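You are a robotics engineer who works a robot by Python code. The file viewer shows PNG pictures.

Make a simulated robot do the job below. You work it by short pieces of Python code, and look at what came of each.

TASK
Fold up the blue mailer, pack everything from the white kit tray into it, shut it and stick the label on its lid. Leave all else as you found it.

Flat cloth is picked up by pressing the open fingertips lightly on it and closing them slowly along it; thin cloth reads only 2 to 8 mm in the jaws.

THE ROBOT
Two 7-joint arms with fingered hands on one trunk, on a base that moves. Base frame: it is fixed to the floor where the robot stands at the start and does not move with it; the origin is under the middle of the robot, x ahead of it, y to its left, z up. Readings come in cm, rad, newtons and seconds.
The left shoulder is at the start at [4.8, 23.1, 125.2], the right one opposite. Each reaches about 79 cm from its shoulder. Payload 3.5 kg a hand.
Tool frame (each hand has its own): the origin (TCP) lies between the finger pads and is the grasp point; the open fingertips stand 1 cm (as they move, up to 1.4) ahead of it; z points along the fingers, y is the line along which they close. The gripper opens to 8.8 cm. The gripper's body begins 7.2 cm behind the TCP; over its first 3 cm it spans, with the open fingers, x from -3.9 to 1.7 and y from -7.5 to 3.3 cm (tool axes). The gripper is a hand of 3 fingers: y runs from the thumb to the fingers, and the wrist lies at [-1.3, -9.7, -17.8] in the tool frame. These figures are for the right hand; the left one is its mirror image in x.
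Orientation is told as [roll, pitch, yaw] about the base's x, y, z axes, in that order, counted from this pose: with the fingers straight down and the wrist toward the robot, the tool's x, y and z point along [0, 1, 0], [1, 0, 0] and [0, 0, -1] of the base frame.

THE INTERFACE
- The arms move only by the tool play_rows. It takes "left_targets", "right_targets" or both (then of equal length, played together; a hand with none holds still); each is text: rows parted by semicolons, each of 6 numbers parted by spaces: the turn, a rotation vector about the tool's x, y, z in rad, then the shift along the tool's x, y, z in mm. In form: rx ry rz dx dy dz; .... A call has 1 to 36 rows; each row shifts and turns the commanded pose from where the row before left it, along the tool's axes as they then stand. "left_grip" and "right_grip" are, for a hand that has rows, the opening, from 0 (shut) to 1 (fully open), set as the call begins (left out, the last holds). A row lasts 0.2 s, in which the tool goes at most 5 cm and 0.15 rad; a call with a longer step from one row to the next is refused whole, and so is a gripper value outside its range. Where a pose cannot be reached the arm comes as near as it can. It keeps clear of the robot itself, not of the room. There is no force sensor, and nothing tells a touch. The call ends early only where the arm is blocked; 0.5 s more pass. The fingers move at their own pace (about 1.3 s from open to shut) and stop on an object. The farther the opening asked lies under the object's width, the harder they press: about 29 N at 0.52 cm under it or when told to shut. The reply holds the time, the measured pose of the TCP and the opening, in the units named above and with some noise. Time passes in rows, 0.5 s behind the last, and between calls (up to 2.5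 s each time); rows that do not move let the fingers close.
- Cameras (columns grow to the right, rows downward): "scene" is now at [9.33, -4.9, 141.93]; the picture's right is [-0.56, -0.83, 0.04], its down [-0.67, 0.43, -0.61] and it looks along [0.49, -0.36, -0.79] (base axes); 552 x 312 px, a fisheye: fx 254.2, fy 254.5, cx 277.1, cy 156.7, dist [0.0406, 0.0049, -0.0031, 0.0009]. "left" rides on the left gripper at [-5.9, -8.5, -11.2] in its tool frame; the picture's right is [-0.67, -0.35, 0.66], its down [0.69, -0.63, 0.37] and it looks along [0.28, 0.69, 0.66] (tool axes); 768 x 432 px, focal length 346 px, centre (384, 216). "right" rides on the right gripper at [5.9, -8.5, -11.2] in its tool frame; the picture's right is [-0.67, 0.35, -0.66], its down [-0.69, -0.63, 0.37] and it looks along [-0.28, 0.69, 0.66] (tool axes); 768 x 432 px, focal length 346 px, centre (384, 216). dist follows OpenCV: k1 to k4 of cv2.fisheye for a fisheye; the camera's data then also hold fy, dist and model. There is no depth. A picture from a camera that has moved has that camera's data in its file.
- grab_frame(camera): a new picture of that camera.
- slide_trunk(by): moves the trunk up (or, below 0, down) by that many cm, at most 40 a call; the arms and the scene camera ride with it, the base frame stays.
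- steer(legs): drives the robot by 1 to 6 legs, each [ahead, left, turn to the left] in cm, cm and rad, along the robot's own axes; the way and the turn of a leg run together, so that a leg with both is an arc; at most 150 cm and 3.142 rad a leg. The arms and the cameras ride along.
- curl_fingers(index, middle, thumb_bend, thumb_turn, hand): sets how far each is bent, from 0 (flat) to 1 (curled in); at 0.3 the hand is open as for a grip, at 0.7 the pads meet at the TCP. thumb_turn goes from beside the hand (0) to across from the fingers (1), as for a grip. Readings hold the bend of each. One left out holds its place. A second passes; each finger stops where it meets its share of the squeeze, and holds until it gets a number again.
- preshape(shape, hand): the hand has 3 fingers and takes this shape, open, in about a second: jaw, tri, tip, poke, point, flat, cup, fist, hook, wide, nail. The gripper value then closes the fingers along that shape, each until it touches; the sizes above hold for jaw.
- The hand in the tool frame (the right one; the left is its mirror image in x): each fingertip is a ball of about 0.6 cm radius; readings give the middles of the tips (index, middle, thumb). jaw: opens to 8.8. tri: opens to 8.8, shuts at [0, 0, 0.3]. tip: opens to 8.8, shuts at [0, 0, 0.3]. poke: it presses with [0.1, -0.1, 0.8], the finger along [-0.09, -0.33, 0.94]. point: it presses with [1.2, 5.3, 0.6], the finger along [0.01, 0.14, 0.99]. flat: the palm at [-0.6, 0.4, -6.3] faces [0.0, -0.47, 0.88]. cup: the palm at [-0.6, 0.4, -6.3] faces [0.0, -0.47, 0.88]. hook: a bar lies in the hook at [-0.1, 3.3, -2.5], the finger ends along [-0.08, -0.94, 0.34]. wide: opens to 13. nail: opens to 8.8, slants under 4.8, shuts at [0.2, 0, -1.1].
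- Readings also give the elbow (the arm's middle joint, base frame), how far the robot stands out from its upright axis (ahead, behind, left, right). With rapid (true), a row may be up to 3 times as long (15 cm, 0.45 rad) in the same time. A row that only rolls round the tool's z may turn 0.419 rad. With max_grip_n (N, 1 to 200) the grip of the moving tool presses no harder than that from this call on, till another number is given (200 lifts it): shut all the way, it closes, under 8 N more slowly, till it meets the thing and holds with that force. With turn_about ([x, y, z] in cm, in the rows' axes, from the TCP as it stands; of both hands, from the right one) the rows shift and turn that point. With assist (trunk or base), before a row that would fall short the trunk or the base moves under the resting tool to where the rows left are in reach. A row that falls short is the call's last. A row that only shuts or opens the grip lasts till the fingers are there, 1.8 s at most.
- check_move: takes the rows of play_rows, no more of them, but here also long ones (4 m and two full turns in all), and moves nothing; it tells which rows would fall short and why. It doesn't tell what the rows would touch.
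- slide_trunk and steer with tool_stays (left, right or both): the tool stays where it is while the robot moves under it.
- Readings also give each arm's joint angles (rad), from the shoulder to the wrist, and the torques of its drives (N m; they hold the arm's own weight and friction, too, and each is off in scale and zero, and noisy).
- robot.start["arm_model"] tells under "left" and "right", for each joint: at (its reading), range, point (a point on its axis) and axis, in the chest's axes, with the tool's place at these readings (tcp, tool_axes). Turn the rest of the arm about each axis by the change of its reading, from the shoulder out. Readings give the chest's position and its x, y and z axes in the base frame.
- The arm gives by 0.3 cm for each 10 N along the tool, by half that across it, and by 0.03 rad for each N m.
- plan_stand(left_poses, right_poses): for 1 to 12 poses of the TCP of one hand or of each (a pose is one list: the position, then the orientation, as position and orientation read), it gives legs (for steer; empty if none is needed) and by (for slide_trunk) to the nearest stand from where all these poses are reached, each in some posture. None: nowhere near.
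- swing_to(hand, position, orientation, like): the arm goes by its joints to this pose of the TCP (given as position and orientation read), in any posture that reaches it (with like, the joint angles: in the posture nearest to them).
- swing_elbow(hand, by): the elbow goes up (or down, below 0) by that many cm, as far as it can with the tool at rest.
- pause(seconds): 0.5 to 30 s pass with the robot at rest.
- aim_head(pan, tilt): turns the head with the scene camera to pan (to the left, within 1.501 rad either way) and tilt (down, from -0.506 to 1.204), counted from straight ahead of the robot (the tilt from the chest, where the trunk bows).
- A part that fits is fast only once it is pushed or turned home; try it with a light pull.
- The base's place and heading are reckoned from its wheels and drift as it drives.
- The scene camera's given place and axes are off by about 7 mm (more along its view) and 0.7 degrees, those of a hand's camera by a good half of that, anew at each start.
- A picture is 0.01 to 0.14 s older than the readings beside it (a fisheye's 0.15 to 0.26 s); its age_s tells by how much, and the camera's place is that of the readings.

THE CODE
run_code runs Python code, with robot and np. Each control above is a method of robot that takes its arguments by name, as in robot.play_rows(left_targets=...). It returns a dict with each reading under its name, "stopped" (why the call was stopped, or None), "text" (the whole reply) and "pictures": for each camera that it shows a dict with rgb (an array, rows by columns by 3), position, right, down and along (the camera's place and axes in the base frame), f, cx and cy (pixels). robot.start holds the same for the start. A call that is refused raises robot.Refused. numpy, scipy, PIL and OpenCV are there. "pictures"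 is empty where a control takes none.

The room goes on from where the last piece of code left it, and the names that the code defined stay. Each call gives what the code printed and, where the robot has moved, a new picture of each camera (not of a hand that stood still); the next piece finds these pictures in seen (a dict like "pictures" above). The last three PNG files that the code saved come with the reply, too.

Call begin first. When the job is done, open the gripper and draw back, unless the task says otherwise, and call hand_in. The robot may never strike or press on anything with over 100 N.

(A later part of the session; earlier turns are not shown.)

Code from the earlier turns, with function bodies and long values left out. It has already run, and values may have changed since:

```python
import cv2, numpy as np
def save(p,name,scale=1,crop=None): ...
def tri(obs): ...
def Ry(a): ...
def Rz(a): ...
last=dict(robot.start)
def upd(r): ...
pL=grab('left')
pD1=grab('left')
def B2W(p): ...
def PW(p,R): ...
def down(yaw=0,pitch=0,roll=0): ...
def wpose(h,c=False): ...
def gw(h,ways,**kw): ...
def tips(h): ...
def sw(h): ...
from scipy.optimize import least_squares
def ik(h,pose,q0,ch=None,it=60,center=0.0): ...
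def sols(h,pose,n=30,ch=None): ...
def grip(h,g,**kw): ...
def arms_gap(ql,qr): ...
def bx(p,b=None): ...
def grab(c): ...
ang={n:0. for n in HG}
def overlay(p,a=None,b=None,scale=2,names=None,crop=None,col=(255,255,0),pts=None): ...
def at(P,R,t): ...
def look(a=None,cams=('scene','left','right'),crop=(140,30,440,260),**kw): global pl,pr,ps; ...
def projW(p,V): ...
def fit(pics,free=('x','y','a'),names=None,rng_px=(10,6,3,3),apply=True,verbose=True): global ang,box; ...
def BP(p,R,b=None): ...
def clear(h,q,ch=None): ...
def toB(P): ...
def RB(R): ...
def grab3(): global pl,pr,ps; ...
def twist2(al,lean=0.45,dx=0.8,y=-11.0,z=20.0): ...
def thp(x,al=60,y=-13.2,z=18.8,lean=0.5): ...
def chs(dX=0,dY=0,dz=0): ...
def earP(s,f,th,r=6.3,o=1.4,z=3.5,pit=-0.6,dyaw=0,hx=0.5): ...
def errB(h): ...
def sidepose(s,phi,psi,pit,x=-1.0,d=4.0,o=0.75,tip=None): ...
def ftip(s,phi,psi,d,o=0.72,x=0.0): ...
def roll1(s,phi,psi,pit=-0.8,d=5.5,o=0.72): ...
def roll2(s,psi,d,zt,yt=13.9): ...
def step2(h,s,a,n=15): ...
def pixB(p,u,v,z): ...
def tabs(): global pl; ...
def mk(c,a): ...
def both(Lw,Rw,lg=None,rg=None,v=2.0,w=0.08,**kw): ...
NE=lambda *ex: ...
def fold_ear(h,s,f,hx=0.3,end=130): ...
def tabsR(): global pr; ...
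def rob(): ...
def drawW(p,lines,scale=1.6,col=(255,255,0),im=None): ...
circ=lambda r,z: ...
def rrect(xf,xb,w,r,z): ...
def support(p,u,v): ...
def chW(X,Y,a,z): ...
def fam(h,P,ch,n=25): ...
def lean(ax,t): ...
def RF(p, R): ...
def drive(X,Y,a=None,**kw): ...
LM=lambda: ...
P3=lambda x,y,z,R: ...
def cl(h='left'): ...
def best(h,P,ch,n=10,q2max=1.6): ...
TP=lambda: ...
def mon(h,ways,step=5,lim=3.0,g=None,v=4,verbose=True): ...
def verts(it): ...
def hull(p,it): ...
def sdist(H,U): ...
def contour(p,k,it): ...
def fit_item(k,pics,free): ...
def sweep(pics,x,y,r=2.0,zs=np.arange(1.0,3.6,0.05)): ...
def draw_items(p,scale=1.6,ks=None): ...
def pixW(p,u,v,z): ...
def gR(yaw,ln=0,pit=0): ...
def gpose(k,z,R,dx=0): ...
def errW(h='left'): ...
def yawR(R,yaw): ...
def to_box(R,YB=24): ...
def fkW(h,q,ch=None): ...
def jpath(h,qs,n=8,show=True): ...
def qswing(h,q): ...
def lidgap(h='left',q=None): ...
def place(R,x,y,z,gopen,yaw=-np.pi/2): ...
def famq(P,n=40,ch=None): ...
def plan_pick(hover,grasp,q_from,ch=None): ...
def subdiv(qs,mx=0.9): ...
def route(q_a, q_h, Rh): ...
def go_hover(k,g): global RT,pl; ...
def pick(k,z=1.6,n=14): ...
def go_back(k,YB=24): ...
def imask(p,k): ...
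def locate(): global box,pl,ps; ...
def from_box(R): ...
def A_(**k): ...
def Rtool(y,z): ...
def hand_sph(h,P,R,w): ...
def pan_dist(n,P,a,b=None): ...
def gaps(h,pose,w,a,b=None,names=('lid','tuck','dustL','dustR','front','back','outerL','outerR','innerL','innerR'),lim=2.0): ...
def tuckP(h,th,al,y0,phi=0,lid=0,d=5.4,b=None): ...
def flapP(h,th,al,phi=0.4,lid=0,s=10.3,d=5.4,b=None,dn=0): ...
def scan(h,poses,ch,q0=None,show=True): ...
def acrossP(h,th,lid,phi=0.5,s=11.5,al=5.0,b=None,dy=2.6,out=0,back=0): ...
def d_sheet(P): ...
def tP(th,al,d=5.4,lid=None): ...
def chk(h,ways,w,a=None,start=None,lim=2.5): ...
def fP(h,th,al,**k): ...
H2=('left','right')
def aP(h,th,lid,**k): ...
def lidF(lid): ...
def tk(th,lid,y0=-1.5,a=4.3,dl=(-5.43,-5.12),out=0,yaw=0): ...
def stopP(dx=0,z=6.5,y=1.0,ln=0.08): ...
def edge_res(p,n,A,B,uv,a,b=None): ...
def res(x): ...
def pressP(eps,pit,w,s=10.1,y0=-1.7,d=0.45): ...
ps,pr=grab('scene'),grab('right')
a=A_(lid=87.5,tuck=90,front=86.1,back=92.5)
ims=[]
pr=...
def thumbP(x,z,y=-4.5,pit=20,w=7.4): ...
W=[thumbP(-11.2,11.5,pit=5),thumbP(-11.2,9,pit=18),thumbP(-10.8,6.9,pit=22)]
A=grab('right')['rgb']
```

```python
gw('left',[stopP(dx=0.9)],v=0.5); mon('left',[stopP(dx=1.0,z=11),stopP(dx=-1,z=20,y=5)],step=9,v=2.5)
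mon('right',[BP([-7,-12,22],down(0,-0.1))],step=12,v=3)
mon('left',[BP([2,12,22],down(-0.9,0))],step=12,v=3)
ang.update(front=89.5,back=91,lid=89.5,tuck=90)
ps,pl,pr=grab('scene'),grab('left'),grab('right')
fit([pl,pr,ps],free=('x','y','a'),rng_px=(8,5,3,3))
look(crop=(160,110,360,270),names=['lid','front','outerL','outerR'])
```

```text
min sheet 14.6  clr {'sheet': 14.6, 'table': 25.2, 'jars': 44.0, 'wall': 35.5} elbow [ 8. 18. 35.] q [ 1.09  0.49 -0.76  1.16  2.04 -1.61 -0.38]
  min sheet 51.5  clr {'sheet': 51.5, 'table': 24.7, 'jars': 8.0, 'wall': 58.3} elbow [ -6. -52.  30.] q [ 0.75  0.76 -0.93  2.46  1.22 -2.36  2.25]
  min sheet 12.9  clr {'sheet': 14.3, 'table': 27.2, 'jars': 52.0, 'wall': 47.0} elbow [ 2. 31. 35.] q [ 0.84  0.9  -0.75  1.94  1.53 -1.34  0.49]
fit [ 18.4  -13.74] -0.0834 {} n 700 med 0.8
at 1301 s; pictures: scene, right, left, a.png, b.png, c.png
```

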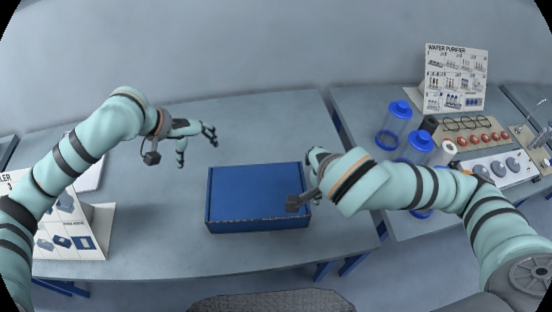

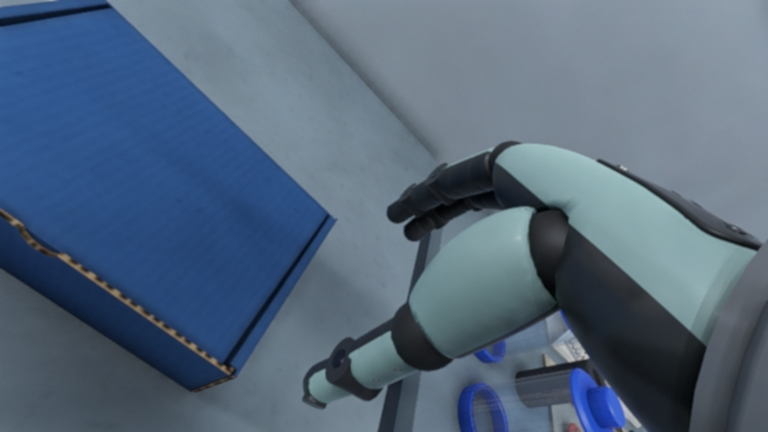

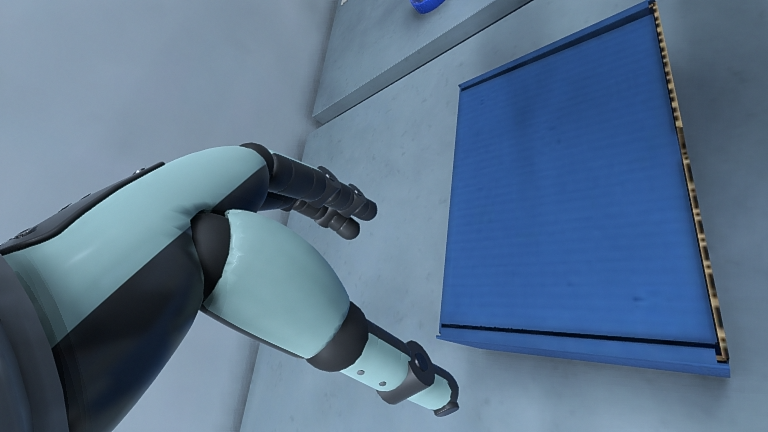

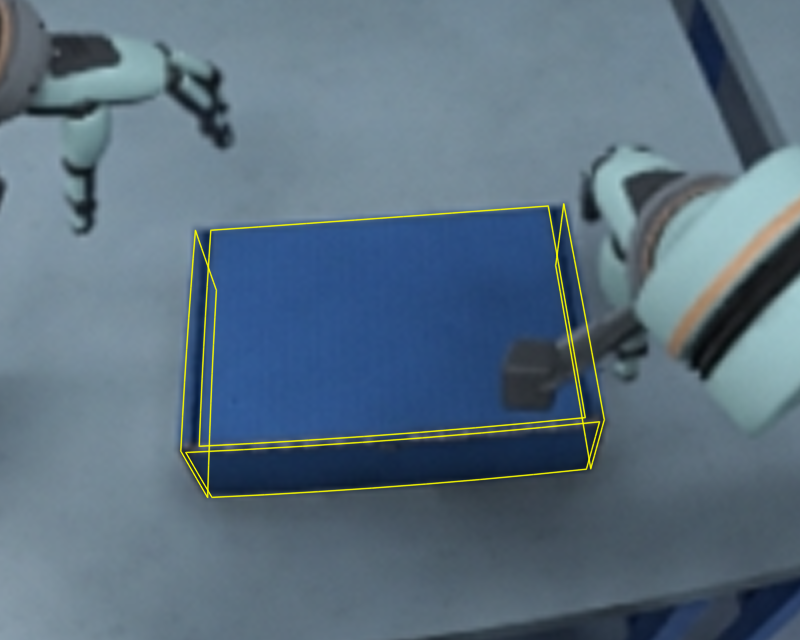

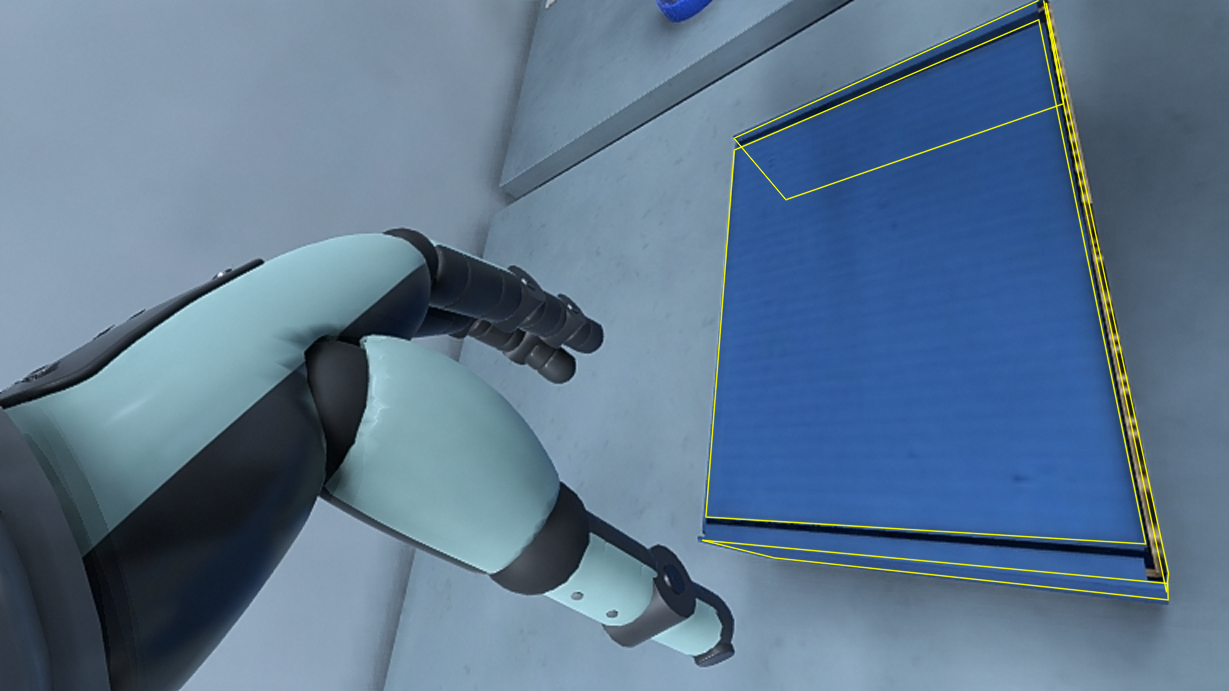

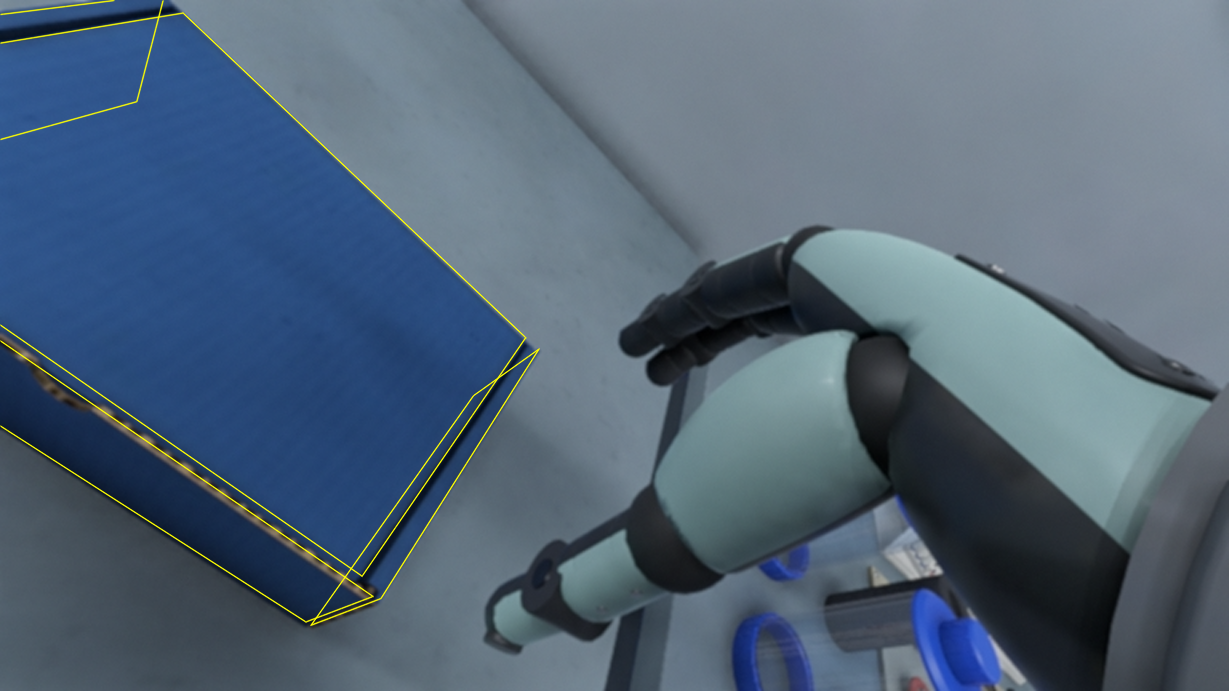

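```python
save(cv2.resize(pD1['rgb'],None,fx=1.6,fy=1.6,interpolation=cv2.INTER_CUBIC),'a.png')
save(cv2.resize(pL['rgb'],None,fx=1.6,fy=1.6,interpolation=cv2.INTER_CUBIC),'b.png')
```

```text
at 1301 s; pictures: a.png, b.png
```

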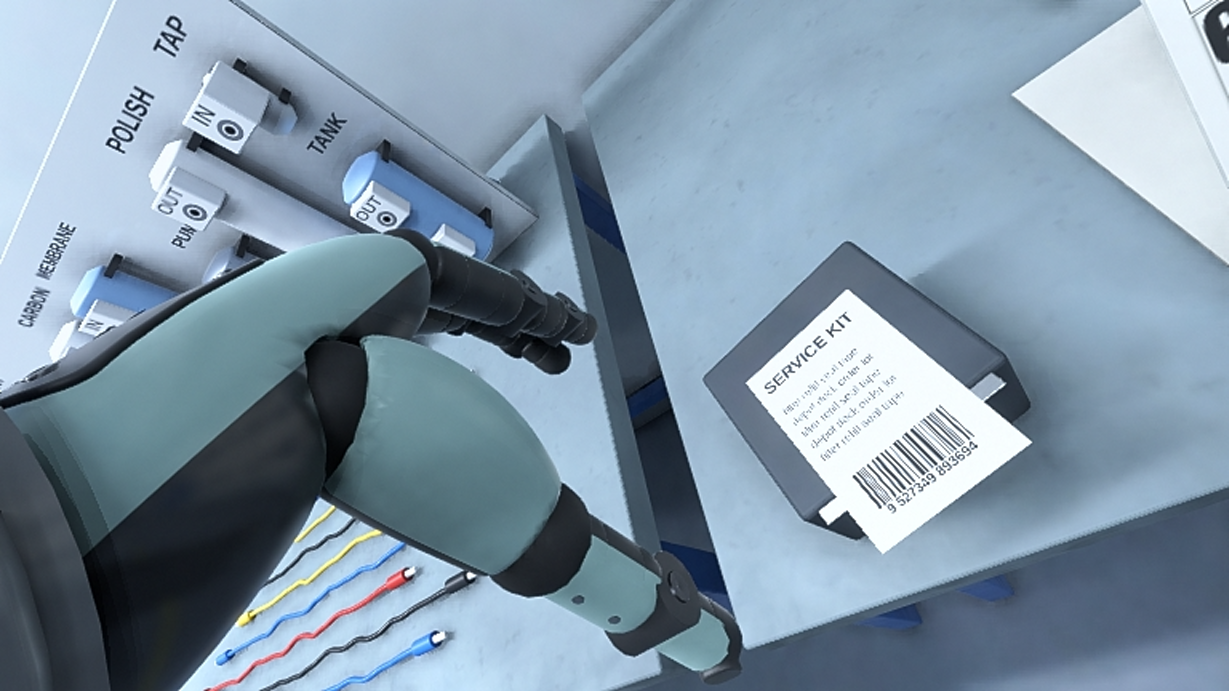

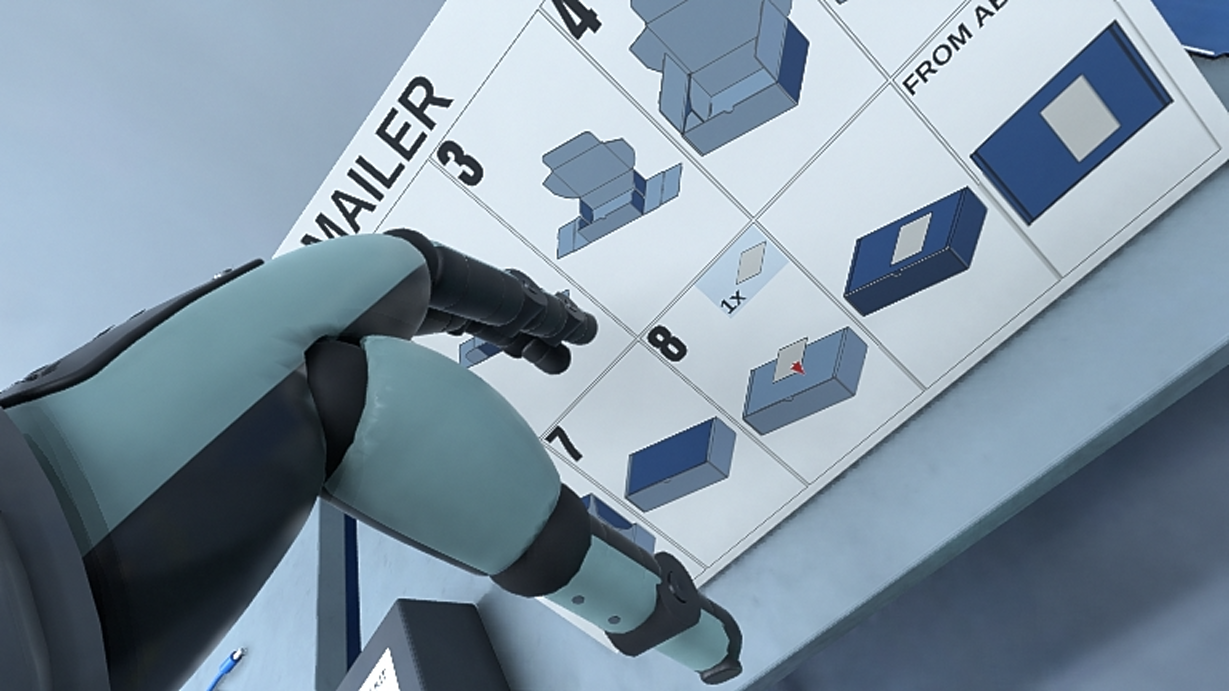

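```python
drive(-59,-10,-0.05)
qL=np.array([0.85,0.62,-0.85,1.95,1.08,-1.93,1.77])
for h in H2:
    qc=np.array(last[h+'_joint angles']); m=jpath(h,[qc,qL],show=False); print(h,m); assert m['table']>5
    for q in subdiv([qc,qL],0.85): qswing(h,q)
drive(-58,84,-0.05)
upd(robot.aim_head(pan=0.25,tilt=0.8))
look(cams=()); print(wpose('left')[0],wpose('right')[0])
save(cv2.resize(ps['rgb'],None,fx=2.4,fy=2.4,interpolation=cv2.INTER_CUBIC),'a.png')
```

```text
drive None [-58.803 -10.114  -0.045] dt 3.1
left {'sheet': 39.7, 'table': 25.4, 'jars': 51.2, 'wall': 78.0, 'tcp_sheet': 41.2}
right {'sheet': 57.4, 'table': 25.9, 'jars': 32.9, 'wall': 78.8, 'tcp_sheet': 58.5}
drive None [-56.97   84.836  -0.066] dt 5.3
[-8.378 90.899 19.41 ] [-9.489 72.416 19.37 ]
at 1314 s; pictures: scene, right, left, a.png
```

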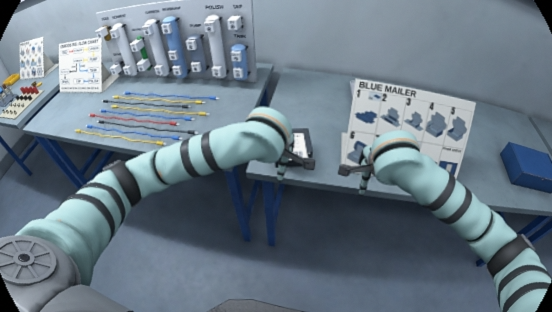

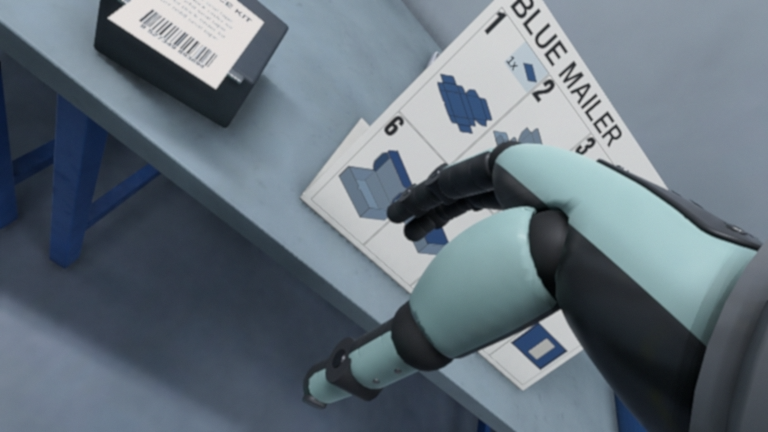

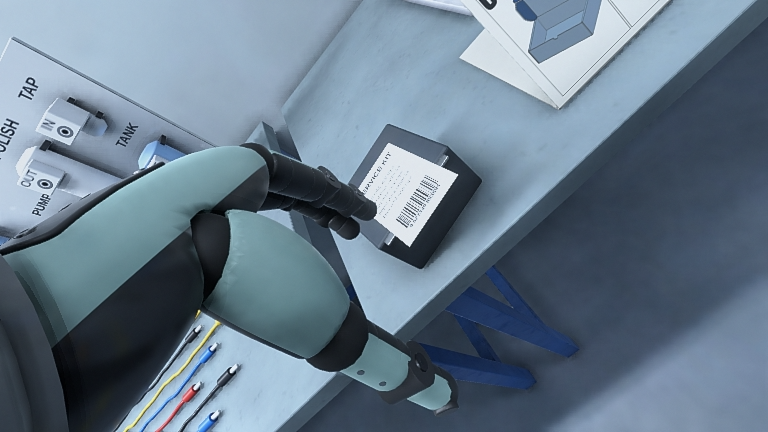

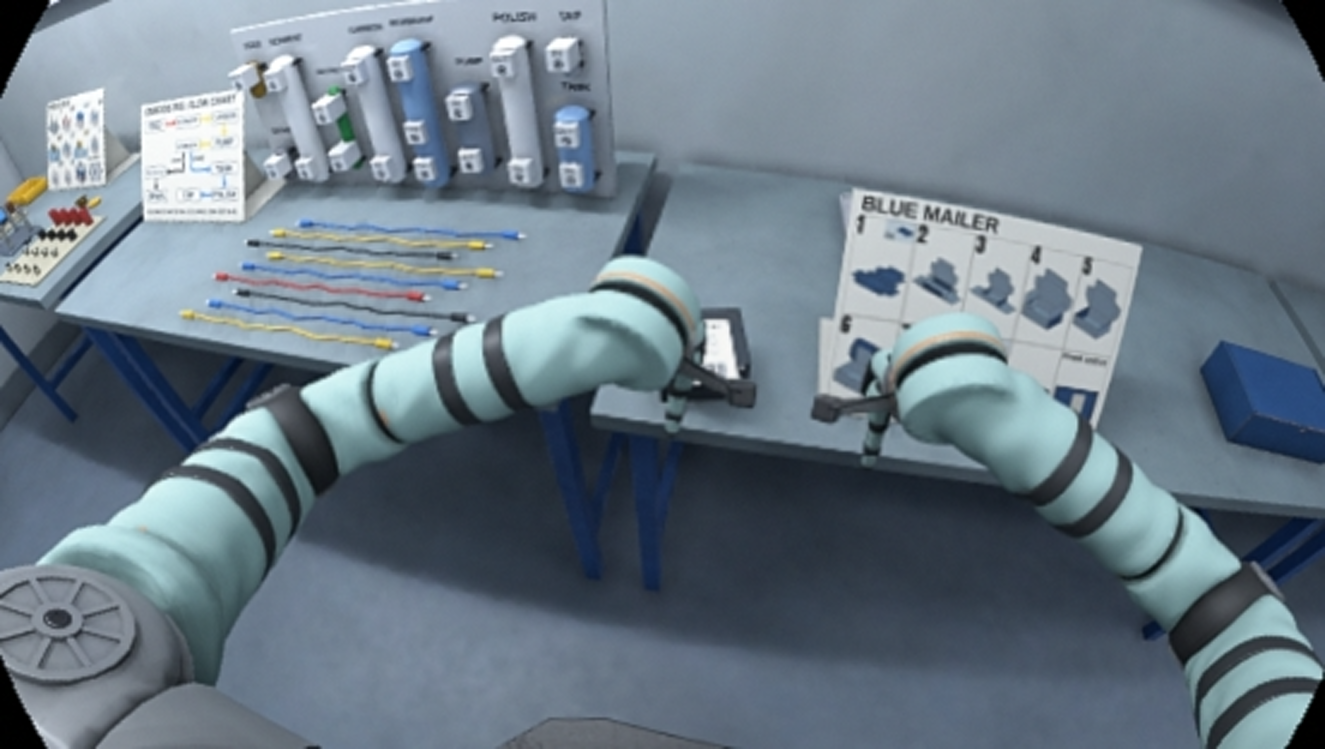

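```python
D1,D2=pl,pr
for n,a_,b_ in(('NL',(409,247),(108,18)),('NR',(459,174),(215,89)),('FR',(389,142),(264,22)),('disp FR top',(388,123),(289,25)),('disp NR bottom',(482,180),(227,126))):
    X,e=tri([(D1,*a_),(D2,*b_)]); print(n,B2W(X).round(2),np.round(e,2))
mon('left',[P3(2,101,21,down(0.0,0.0))],step=12,v=3); D3=grab('left')
mon('left',[P3(3,103,19,down(-0.35,0.1))],step=12,v=3); D4=grab('left')
save(cv2.resize(D3['rgb'],None,fx=1.6,fy=1.6,interpolation=cv2.INTER_CUBIC),'a.png'); save(cv2.resize(D4['rgb'],None,fx=1.6,fy=1.6,interpolation=cv2.INTER_CUBIC),'b.png')
```

```text
NL [ 2.92 93.49  6.98] [0.02 0.02]
NR [ 3.95 85.68  7.71] [0. 0.]
FR [15.22 88.28  7.64] [0.02 0.02]
disp FR top [17.89 86.87  7.7 ] [0.08 0.08]
disp NR bottom [ 8.15 84.51  0.12] [0.15 0.15]
  min sheet 26.3  clr {'sheet': 27.1, 'table': 26.2, 'jars': 149.8, 'wall': 65.2} elbow [-28. 123.  34.] q [ 0.9   0.76 -0.7   1.62  1.13 -1.64  1.36]
  min sheet 26.9  clr {'sheet': 26.9, 'table': 23.9, 'jars': 154.3, 'wall': 63.7} elbow [-28. 123.  35.] q [ 0.91  0.78 -0.68  1.44  1.34 -1.44  0.77]
at 1318 s; pictures: scene, left, a.png, b.png
```

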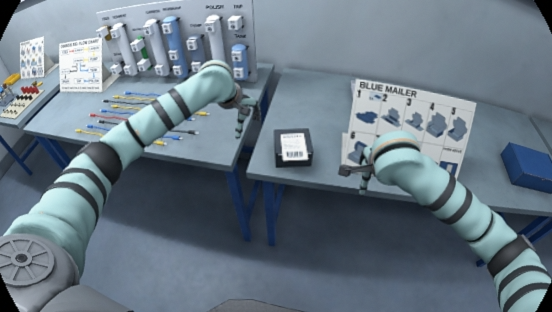

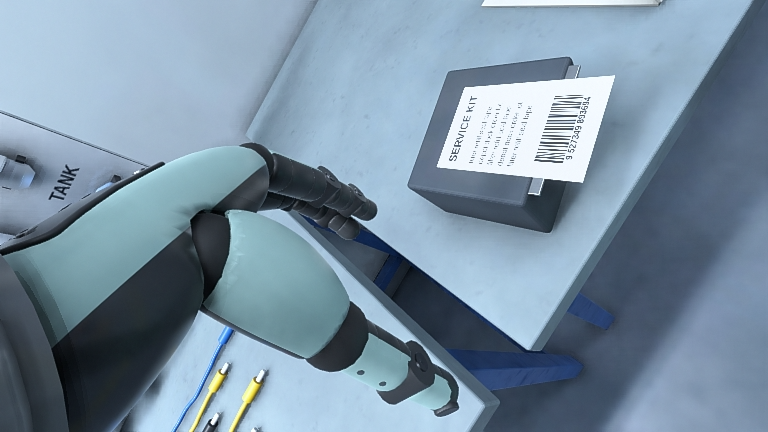

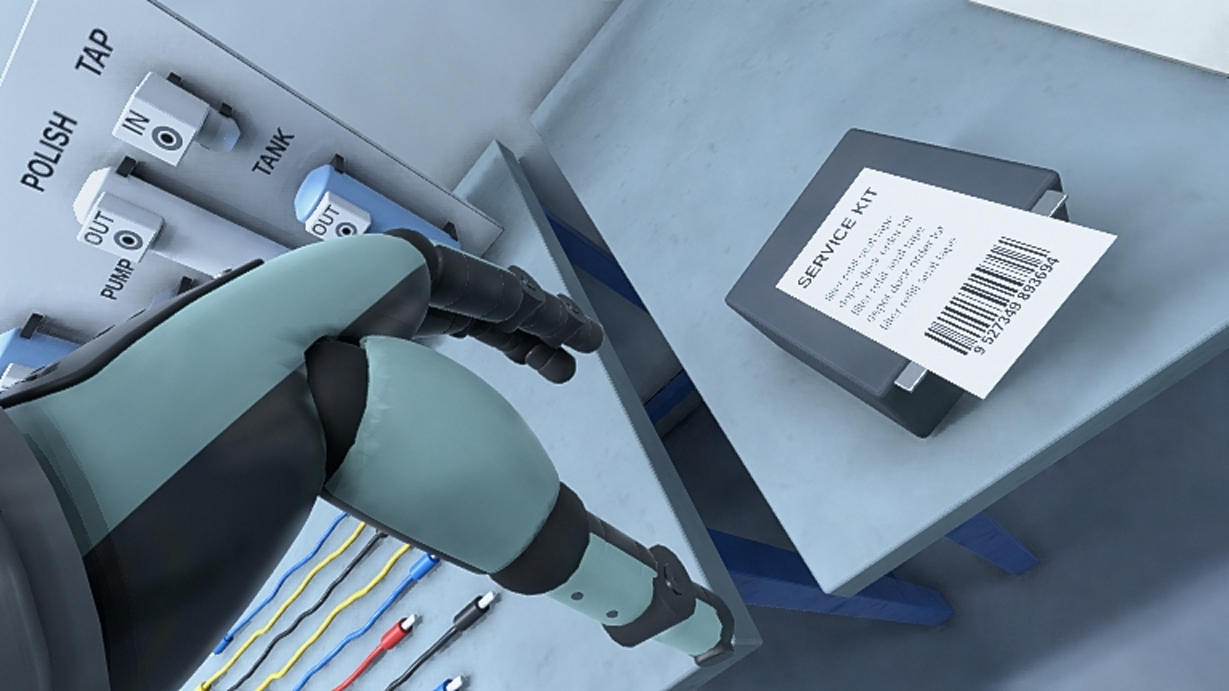

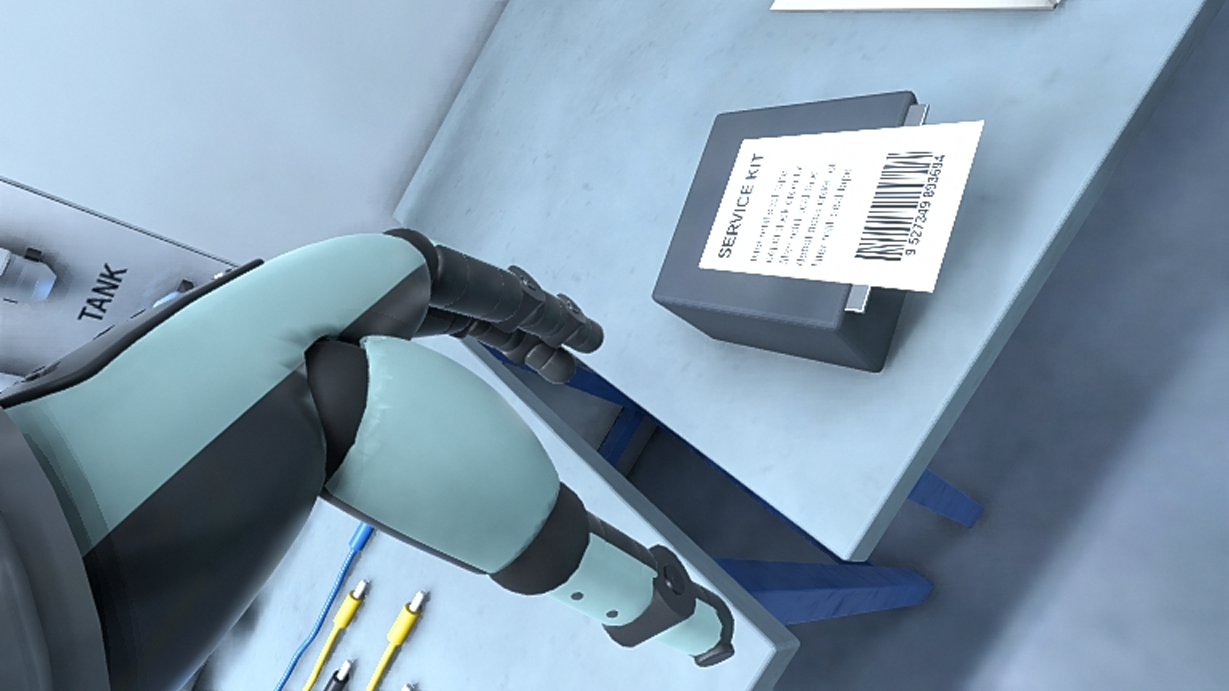

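```python
f=lambda u,v:((u+.5)/1.6-.5,(v+.5)/1.6-.5)
OBS={'NL':[(D1,409,247),(D3,*f(984,399)),(D4,*f(933,292))],
     'NR':[(D1,459,174),(D2,215,89),(D3,*f(1117,236)),(D4,*f(984,121))],
     'FR':[(D1,389,142),(D2,264,22),(D3,*f(865,168)),(D4,*f(744,139))],
     'FL':[(D3,*f(776,288)),(D4,*f(699,267))],
     'barL':[(D3,*f(913,391)),(D4,*f(863,313))],'barR':[(D3,*f(1067,194)),(D4,*f(929,105))]}
for k,o in OBS.items():
    X,e=tri(o); print(k,B2W(X).round(2),np.round(e,2))
def labC(x):
    c=np.array(x[:3]); R=Rz(x[3])@Ry(x[6]); L,Wd=x[4],x[5]
    return {k:c+R@np.array([sx*L/2,sy*Wd/2,0]) for k,(sx,sy) in dict(NL=(-1,1),NR=(-1,-1),FR=(1,-1),FL=(1,1)).items()}
def res(x):
    C=labC(x); return np.concatenate([projW(p,C[k])[0]-[u,v] for k in C for p,u,v in OBS[k]])
so=least_squares(res,[9,91,7.6,0.22,11.4,7.6,0]); print(so.x.round(3),so.fun.round(1)); LAB=so.x
R=Rz(LAB[3])
for k,uv,p in(('barL',f(913,391),D3),('barR',f(1067,194),D3),('barL4',f(863,313),D4),('barR4',f(929,105),D4),('bodyNL',f(884,393),D3),('bodyNR',f(1057,172),D3),('bodyFL',f(725,299),D3),('bodyFR',f(850,128),D3)):
    print(k,((pixW(p,*uv,LAB[2]-0.05)-LAB[:3])@R).round(2))
```

```text
NL [ 2.26 93.13  7.79] [0.1  0.15 0.05]
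NR [ 4.08 85.67  7.61] [0.04 0.05 0.15 0.08]
FR [15.13 88.24  7.71] [0.04 0.01 0.1  0.06]
FL [13.7  95.65  7.35] [0.04 0.04]
barL [ 5.01 94.57  6.14] [0.01 0.01]
barR [ 7.33 84.45  6.36] [0.09 0.09]
[ 8.737 90.67   7.678  0.229 11.375  7.642 -0.005] [ 1.2 -1.4 -1.2  1.6  0.1 -0.8 -0.2 -0.6  0.9  0.2 -0.9  2.2  0.7 -1.7 -0.  -0.4  0.   0.2 -0.1  1.2 -0.3 -0.7  0.1  0.7 -0.3 -0.6]
barL [-3.35  4.82 -0.05]
barR [-3.23 -5.11 -0.05]
barL4 [-3.32  5.12 -0.05]
barR4 [-3.35 -4.75 -0.05]
bodyNL [-2.43  5.53 -0.05]
bodyNR [-2.34 -5.93 -0.05]
bodyFL [ 8.32  5.72 -0.05]
bodyFR [ 8.34 -5.93 -0.05]
at 1318 s; pictures: none, as the robot has not moved
```

```python
print('table corner',pixW(D3,*f(832,593),0).round(2),pixW(D4,*f(851,559),0).round(2),'edge',pixW(D4,*f(1200,0),0).round(2),'sheet foot',pixW(D1,557,108,1).round(1))
def labP(flip,dx=0,dz=0,yaw=0,tilt=0,xg=-4.65):
    R=Rz(LAB[3]); P=LAB[:3]+R@np.array([xg+dx,0,dz]); return P,R@Ry(tilt)@Rz(yaw)@Rtool([0,0,-1 if flip else 1],[1,0,0])
def layP(flip,tau=0.3,yaw=0,dz=0):
    R=Ry(tau); P=np.array([5.69,-1.9,8.15+dz])+R@np.array([-10.34,0,0]); return BP(P,R@Rz(yaw)@Rtool([0,0,-1 if flip else 1],[1,0,0]))
for flip in(0,1):
    for nm,pose,ch in(('disp',labP(flip),chW(-52,72,0.1,118)),('box',layP(flip),chW(-45,-18,-0.08,118))):
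        print('flip',flip,nm)
        for q,m,el in sols('left',PW(*pose),n=24,ch=ch)[:4]: print('   ',q.round(2),round(m,2),el.round(0),{k:float(v) for k,v in clear('left',q,ch).items() if k in('sheet','table')})
```

```text
table corner [  1.82 104.82   0.  ] [  1.78 104.96   0.  ] edge [ 1.4  73.99  0.  ] sheet foot [ 6.8 74.7  1. ]
flip 0 disp
    [ 0.57  0.2  -0.83  0.96  0.7   1.56 -1.24] 0.6 [-35. 100.  12.] {'sheet': 9.7, 'table': 2.5}
    [ 0.58  0.21 -0.86  0.97 -1.48 -1.58  2.82] 0.18 [-35. 100.  12.] {'sheet': 9.7, 'table': 2.5}
flip 0 box
    [ 0.58  0.33 -0.88  1.42 -1.18 -1.16  2.26] 0.73 [-22.  10.  12.] {'sheet': 31.3, 'table': 3.4}
    [ 0.56  0.31 -0.84  1.42  1.31  1.12 -1.51] 0.71 [-23.  10.  12.] {'sheet': 31.9, 'table': 3.4}
    [ 1.52  0.31 -2.31  1.42  0.58 -2.34 -2.83] 0.18 [-8.  2. 32.] {'sheet': 34.5, 'table': 3.4}
flip 1 disp
    [ 0.9   0.55 -1.11  1.68  0.5  -1.61 -1.2 ] 0.83 [-28. 109.  20.] {'sheet': 13.0, 'table': 4.4}
    [ 0.53  0.2  -0.56  1.66  2.4   1.51  0.45] 0.46 [-36. 101.  11.] {'sheet': 13.0, 'table': 4.4}
    [ 1.95  0.23 -2.54  1.66 -2.84  1.08  2.46] 0.02 [-19.  93.  44.] {'sheet': 13.0, 'table': 4.4}
flip 1 box
    [ 1.2   0.58 -1.19  1.63  1.08 -1.6  -1.34] 0.89 [-10.  12.  28.] {'sheet': 27.7, 'table': 9.6}
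    [ 0.7   0.01 -0.35  1.6   2.44  1.91 -0.08] 0.41 [-20.   1.  14.] {'sheet': 36.5, 'table': 9.6}
    [ 1.77  0.58 -1.96  1.63 -2.5   1.06  1.52] 0.37 [-7.  7. 43.] {'sheet': 34.6, 'table': 9.6}
at 1318 s; pictures: none, as the robot has not moved
```

```python
mon('right',[P3(-12,61,22,down(0,0))],step=12,v=3)
mon('left',[P3(-10,98,20,down(-0.35,0.0))],step=16,v=4)
pre=labP(1,dx=-11,dz=3,tilt=0.15)
qp,ep,er,_=ik('left',PW(*pre),np.array([0.9,0.55,-1.11,1.68,0.5,-1.61,-1.2]),it=80,center=0.05); print(qp.round(2),ep)
qc=np.array(last['left_joint angles']); m=jpath('left',[qc,qp]); print(min(arms_gap(qc+(qp-qc)*t,last['right_joint angles']) for t in np.linspace(0,1,9)))
assert m['table']>5 and m['sheet']>8
for q in subdiv([qc,qp],0.8): qswing('left',q)
grip('left',0.34); sw('left')
C=labC(LAB); LL=lambda C:[[C[k] for k in('NL','NR','FR','FL','NL')]]
pl=grab('left'); save(drawW(pl,LL(C),col=(255,0,0)),'b.png')
```

```text
min sheet 25.9  clr {'sheet': 25.9, 'table': 28.8, 'jars': 97.7, 'wall': 79.5} elbow [-39.  38.  33.] q [ 0.7   0.96 -0.65  2.13  1.23 -1.77  1.51]
  min sheet 31.1  clr {'sheet': 31.1, 'table': 26.4, 'jars': 151.3, 'wall': 77.5} elbow [-33. 127.  33.] q [ 0.71  0.91 -0.71  2.1   1.18 -1.61  1.28]
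[ 0.88  0.31 -1.25  1.56  0.72 -1.92 -0.85] 1.3678834460494642e-05
{'sheet': 20.9, 'table': 14.4, 'jars': 134.8, 'wall': 77.5, 'tcp_sheet': 18.7}
[[-10.1, 98.2, 20.4, -1.0], [-9.0, 97.4, 15.6, -0.9], [-7.8, 95.6, 12.5, -0.7], [-6.9, 92.2, 11.0, -0.4], [-6.5, 87.1, 10.7, -0.1]]
10.221945477300771
left W [-6.66 87.   10.8 ] rpy [-0.014  1.421 -2.925] err [-0.15 -0.09  0.17] ang 0.002 w 3.08 bend [0.56, 0.57, 0.55, 1.0] q [ 0.86  0.31 -1.24  1.57  0.72 -1.93 -0.85]
at 1326 s; pictures: scene, right, left, b.png
```

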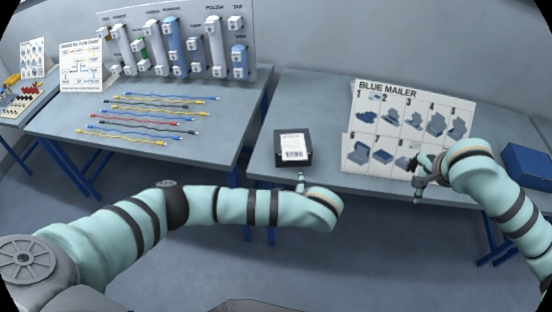

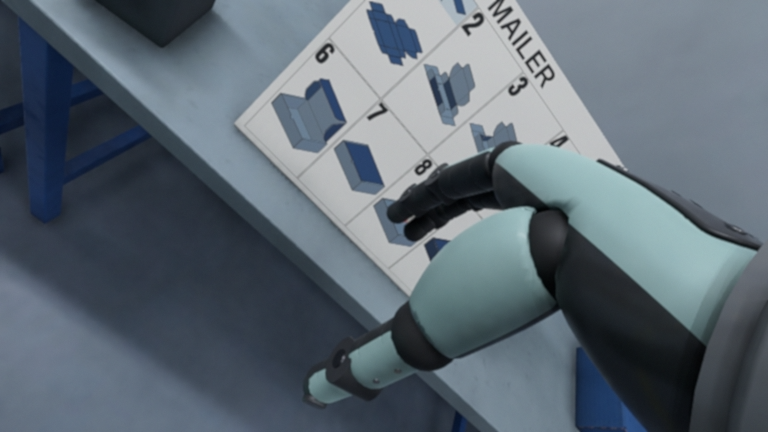

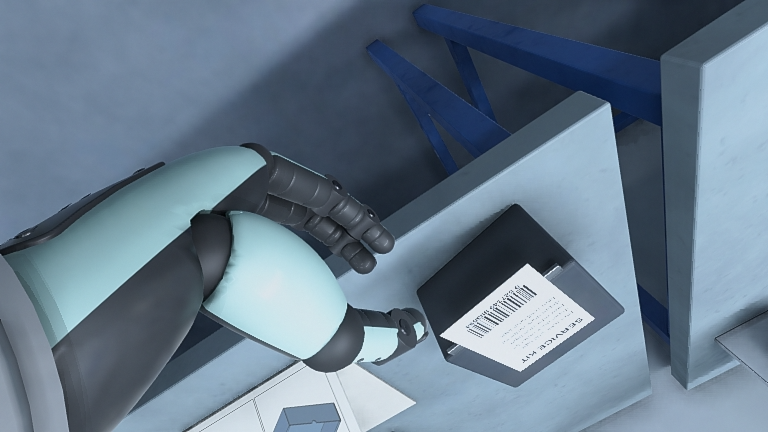

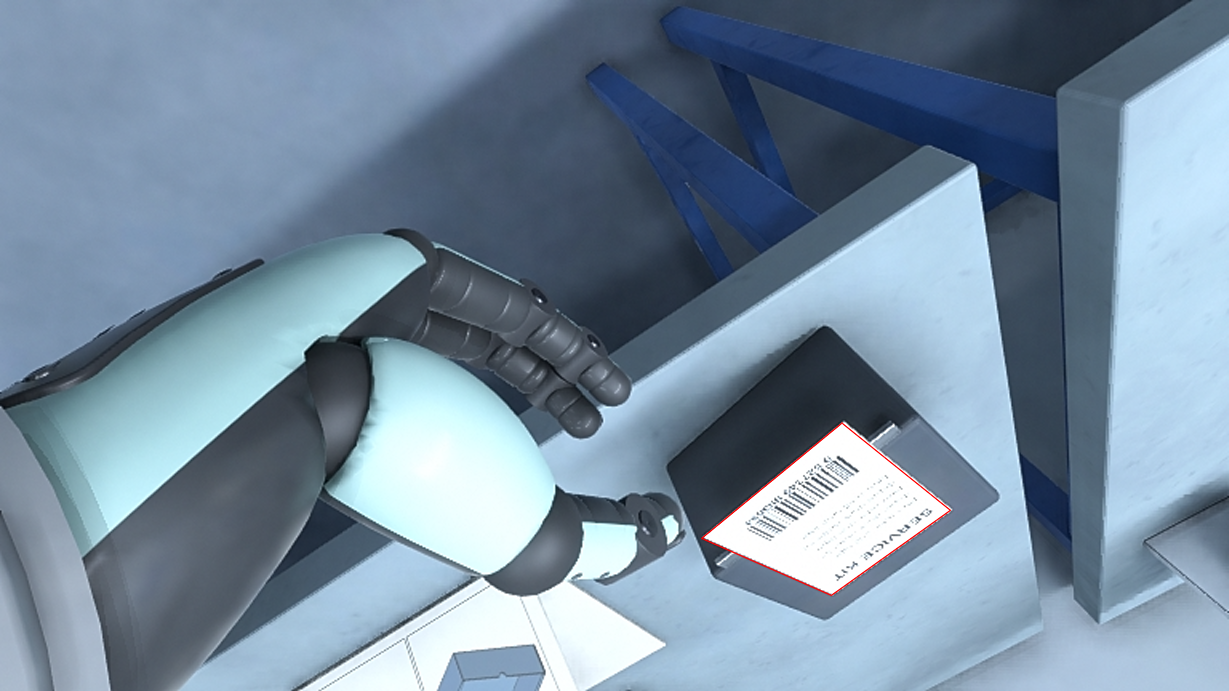

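```python
gw('left',[labP(1,dx=-3.5,dz=0.2)],v=2,w=0.06)
gw('left',[labP(1,dx=0.05,dz=0)],v=0.8); e=errW(); print(e.round(2))
R=Rz(LAB[3]); print(((tips('left')-LAB[:3])@R).round(2).tolist())
pl=grab('left'); save(drawW(pl,LL(C),col=(255,0,0)),'b.png')
```

```text
[-0.01 -0.06  0.14]
[[-4.35, 0.49, -1.97], [-4.37, -0.95, -1.98], [-4.46, -0.09, 2.28]]
at 1329 s; pictures: scene, left, b.png
```

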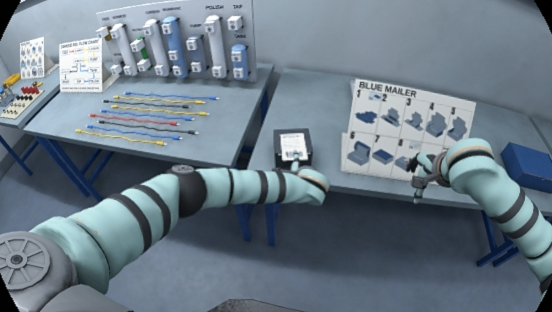

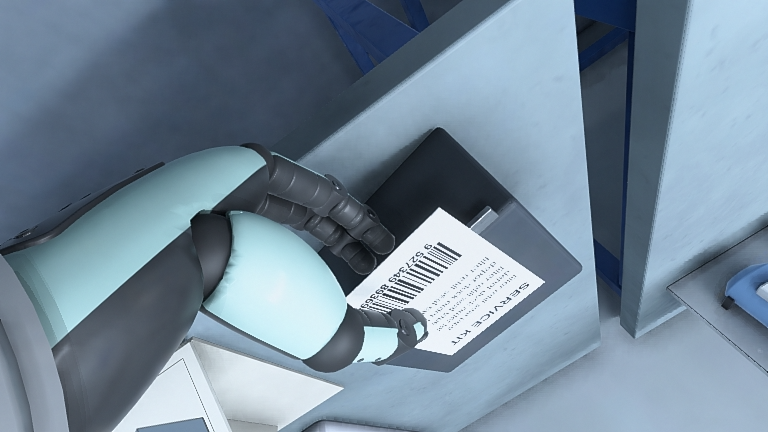

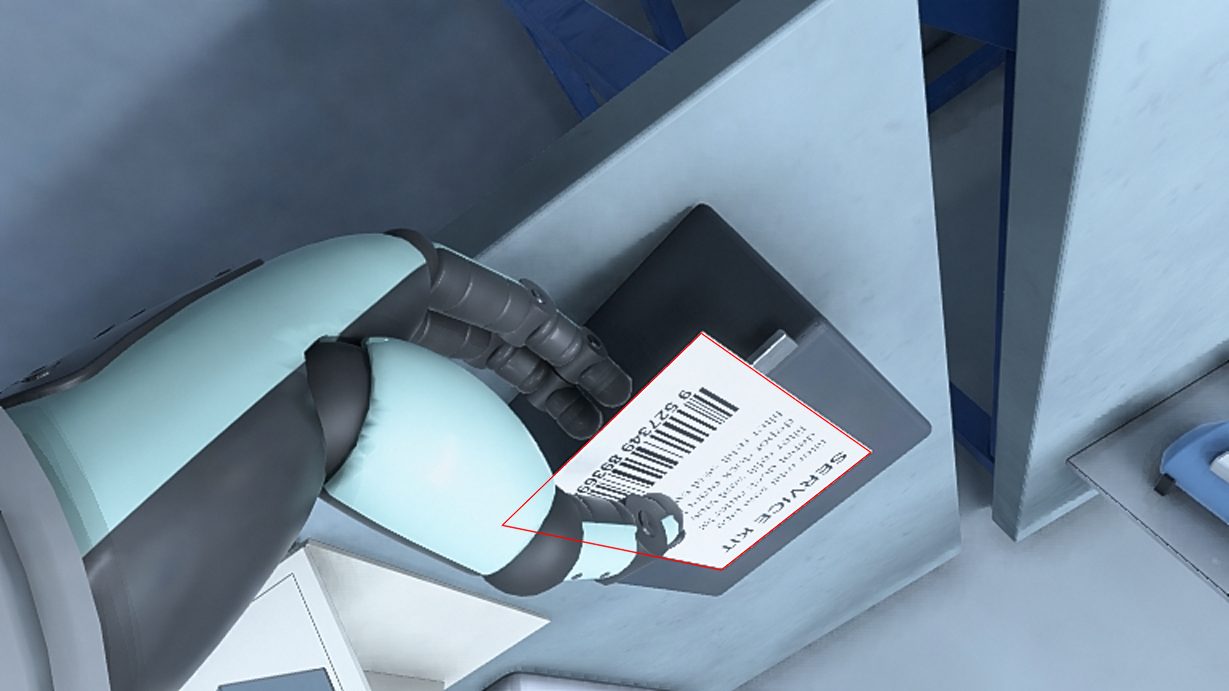

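```python
gw('left',[labP(1,dx=0.15,dz=-0.08)],v=0.4,g=0.12)
grip('left',0.0,max_grip_n=18); print(last['left_gripper_width'],errW().round(2)); A=grab('left')
ims=[drawW(A,LL(C),scale=1,col=(255,0,0))]
for dx,dz in((-0.3,0.1),(-1.0,0.3),(-2.0,0.7)):
    gw('left',[labP(1,dx=dx,dz=dz)],v=0.25); print(dx,last['left_gripper_width'],errW().round(2)); ims.append(drawW(grab('left'),LL(C),scale=1,col=(255,0,0)))
save(np.vstack([np.hstack(ims[:2]),np.hstack(ims[2:])]),'b.png')
```

```text
0.01 [-0.08 -0.14  0.14]
-0.3 0.01 [-0.11  0.04 -0.02]
-1.0 0.01 [ 0.13 -0.01  0.05]
-2.0 0.01 [-0.07  0.18 -0.07]
at 1334 s; pictures: scene, left, b.png
```

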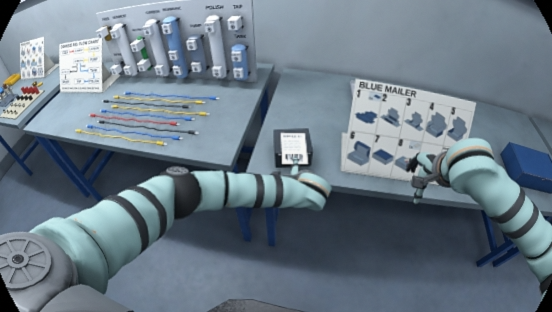

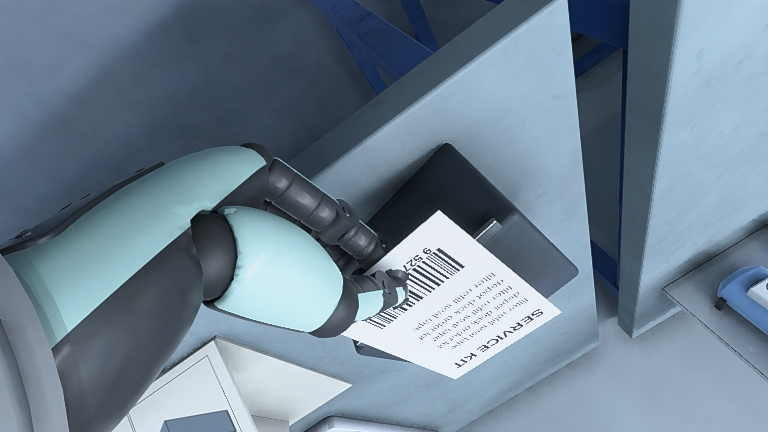

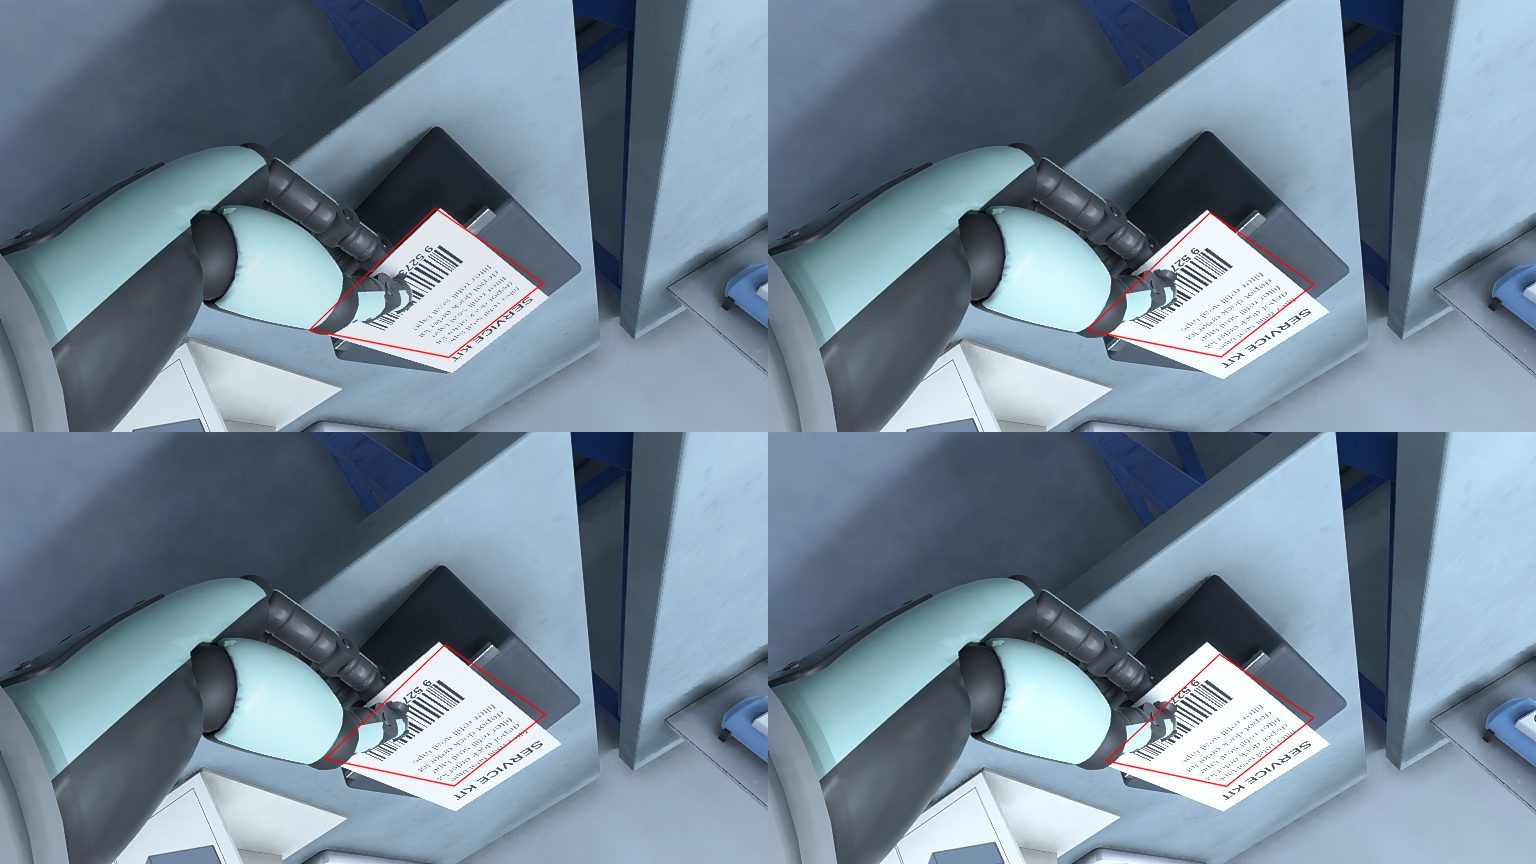

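```python
gw('left',[labP(1,dx=-5,dz=3),labP(1,dx=-12,dz=8,tilt=0.35)],v=1.5,w=0.06)
pl=grab('left'); ps=grab('scene')
save(cv2.resize(pl['rgb'][170:420,310:620],None,fx=4,fy=4,interpolation=cv2.INTER_CUBIC),'b.png')
```

```text
at 1336 s; pictures: scene, left, b.png
```

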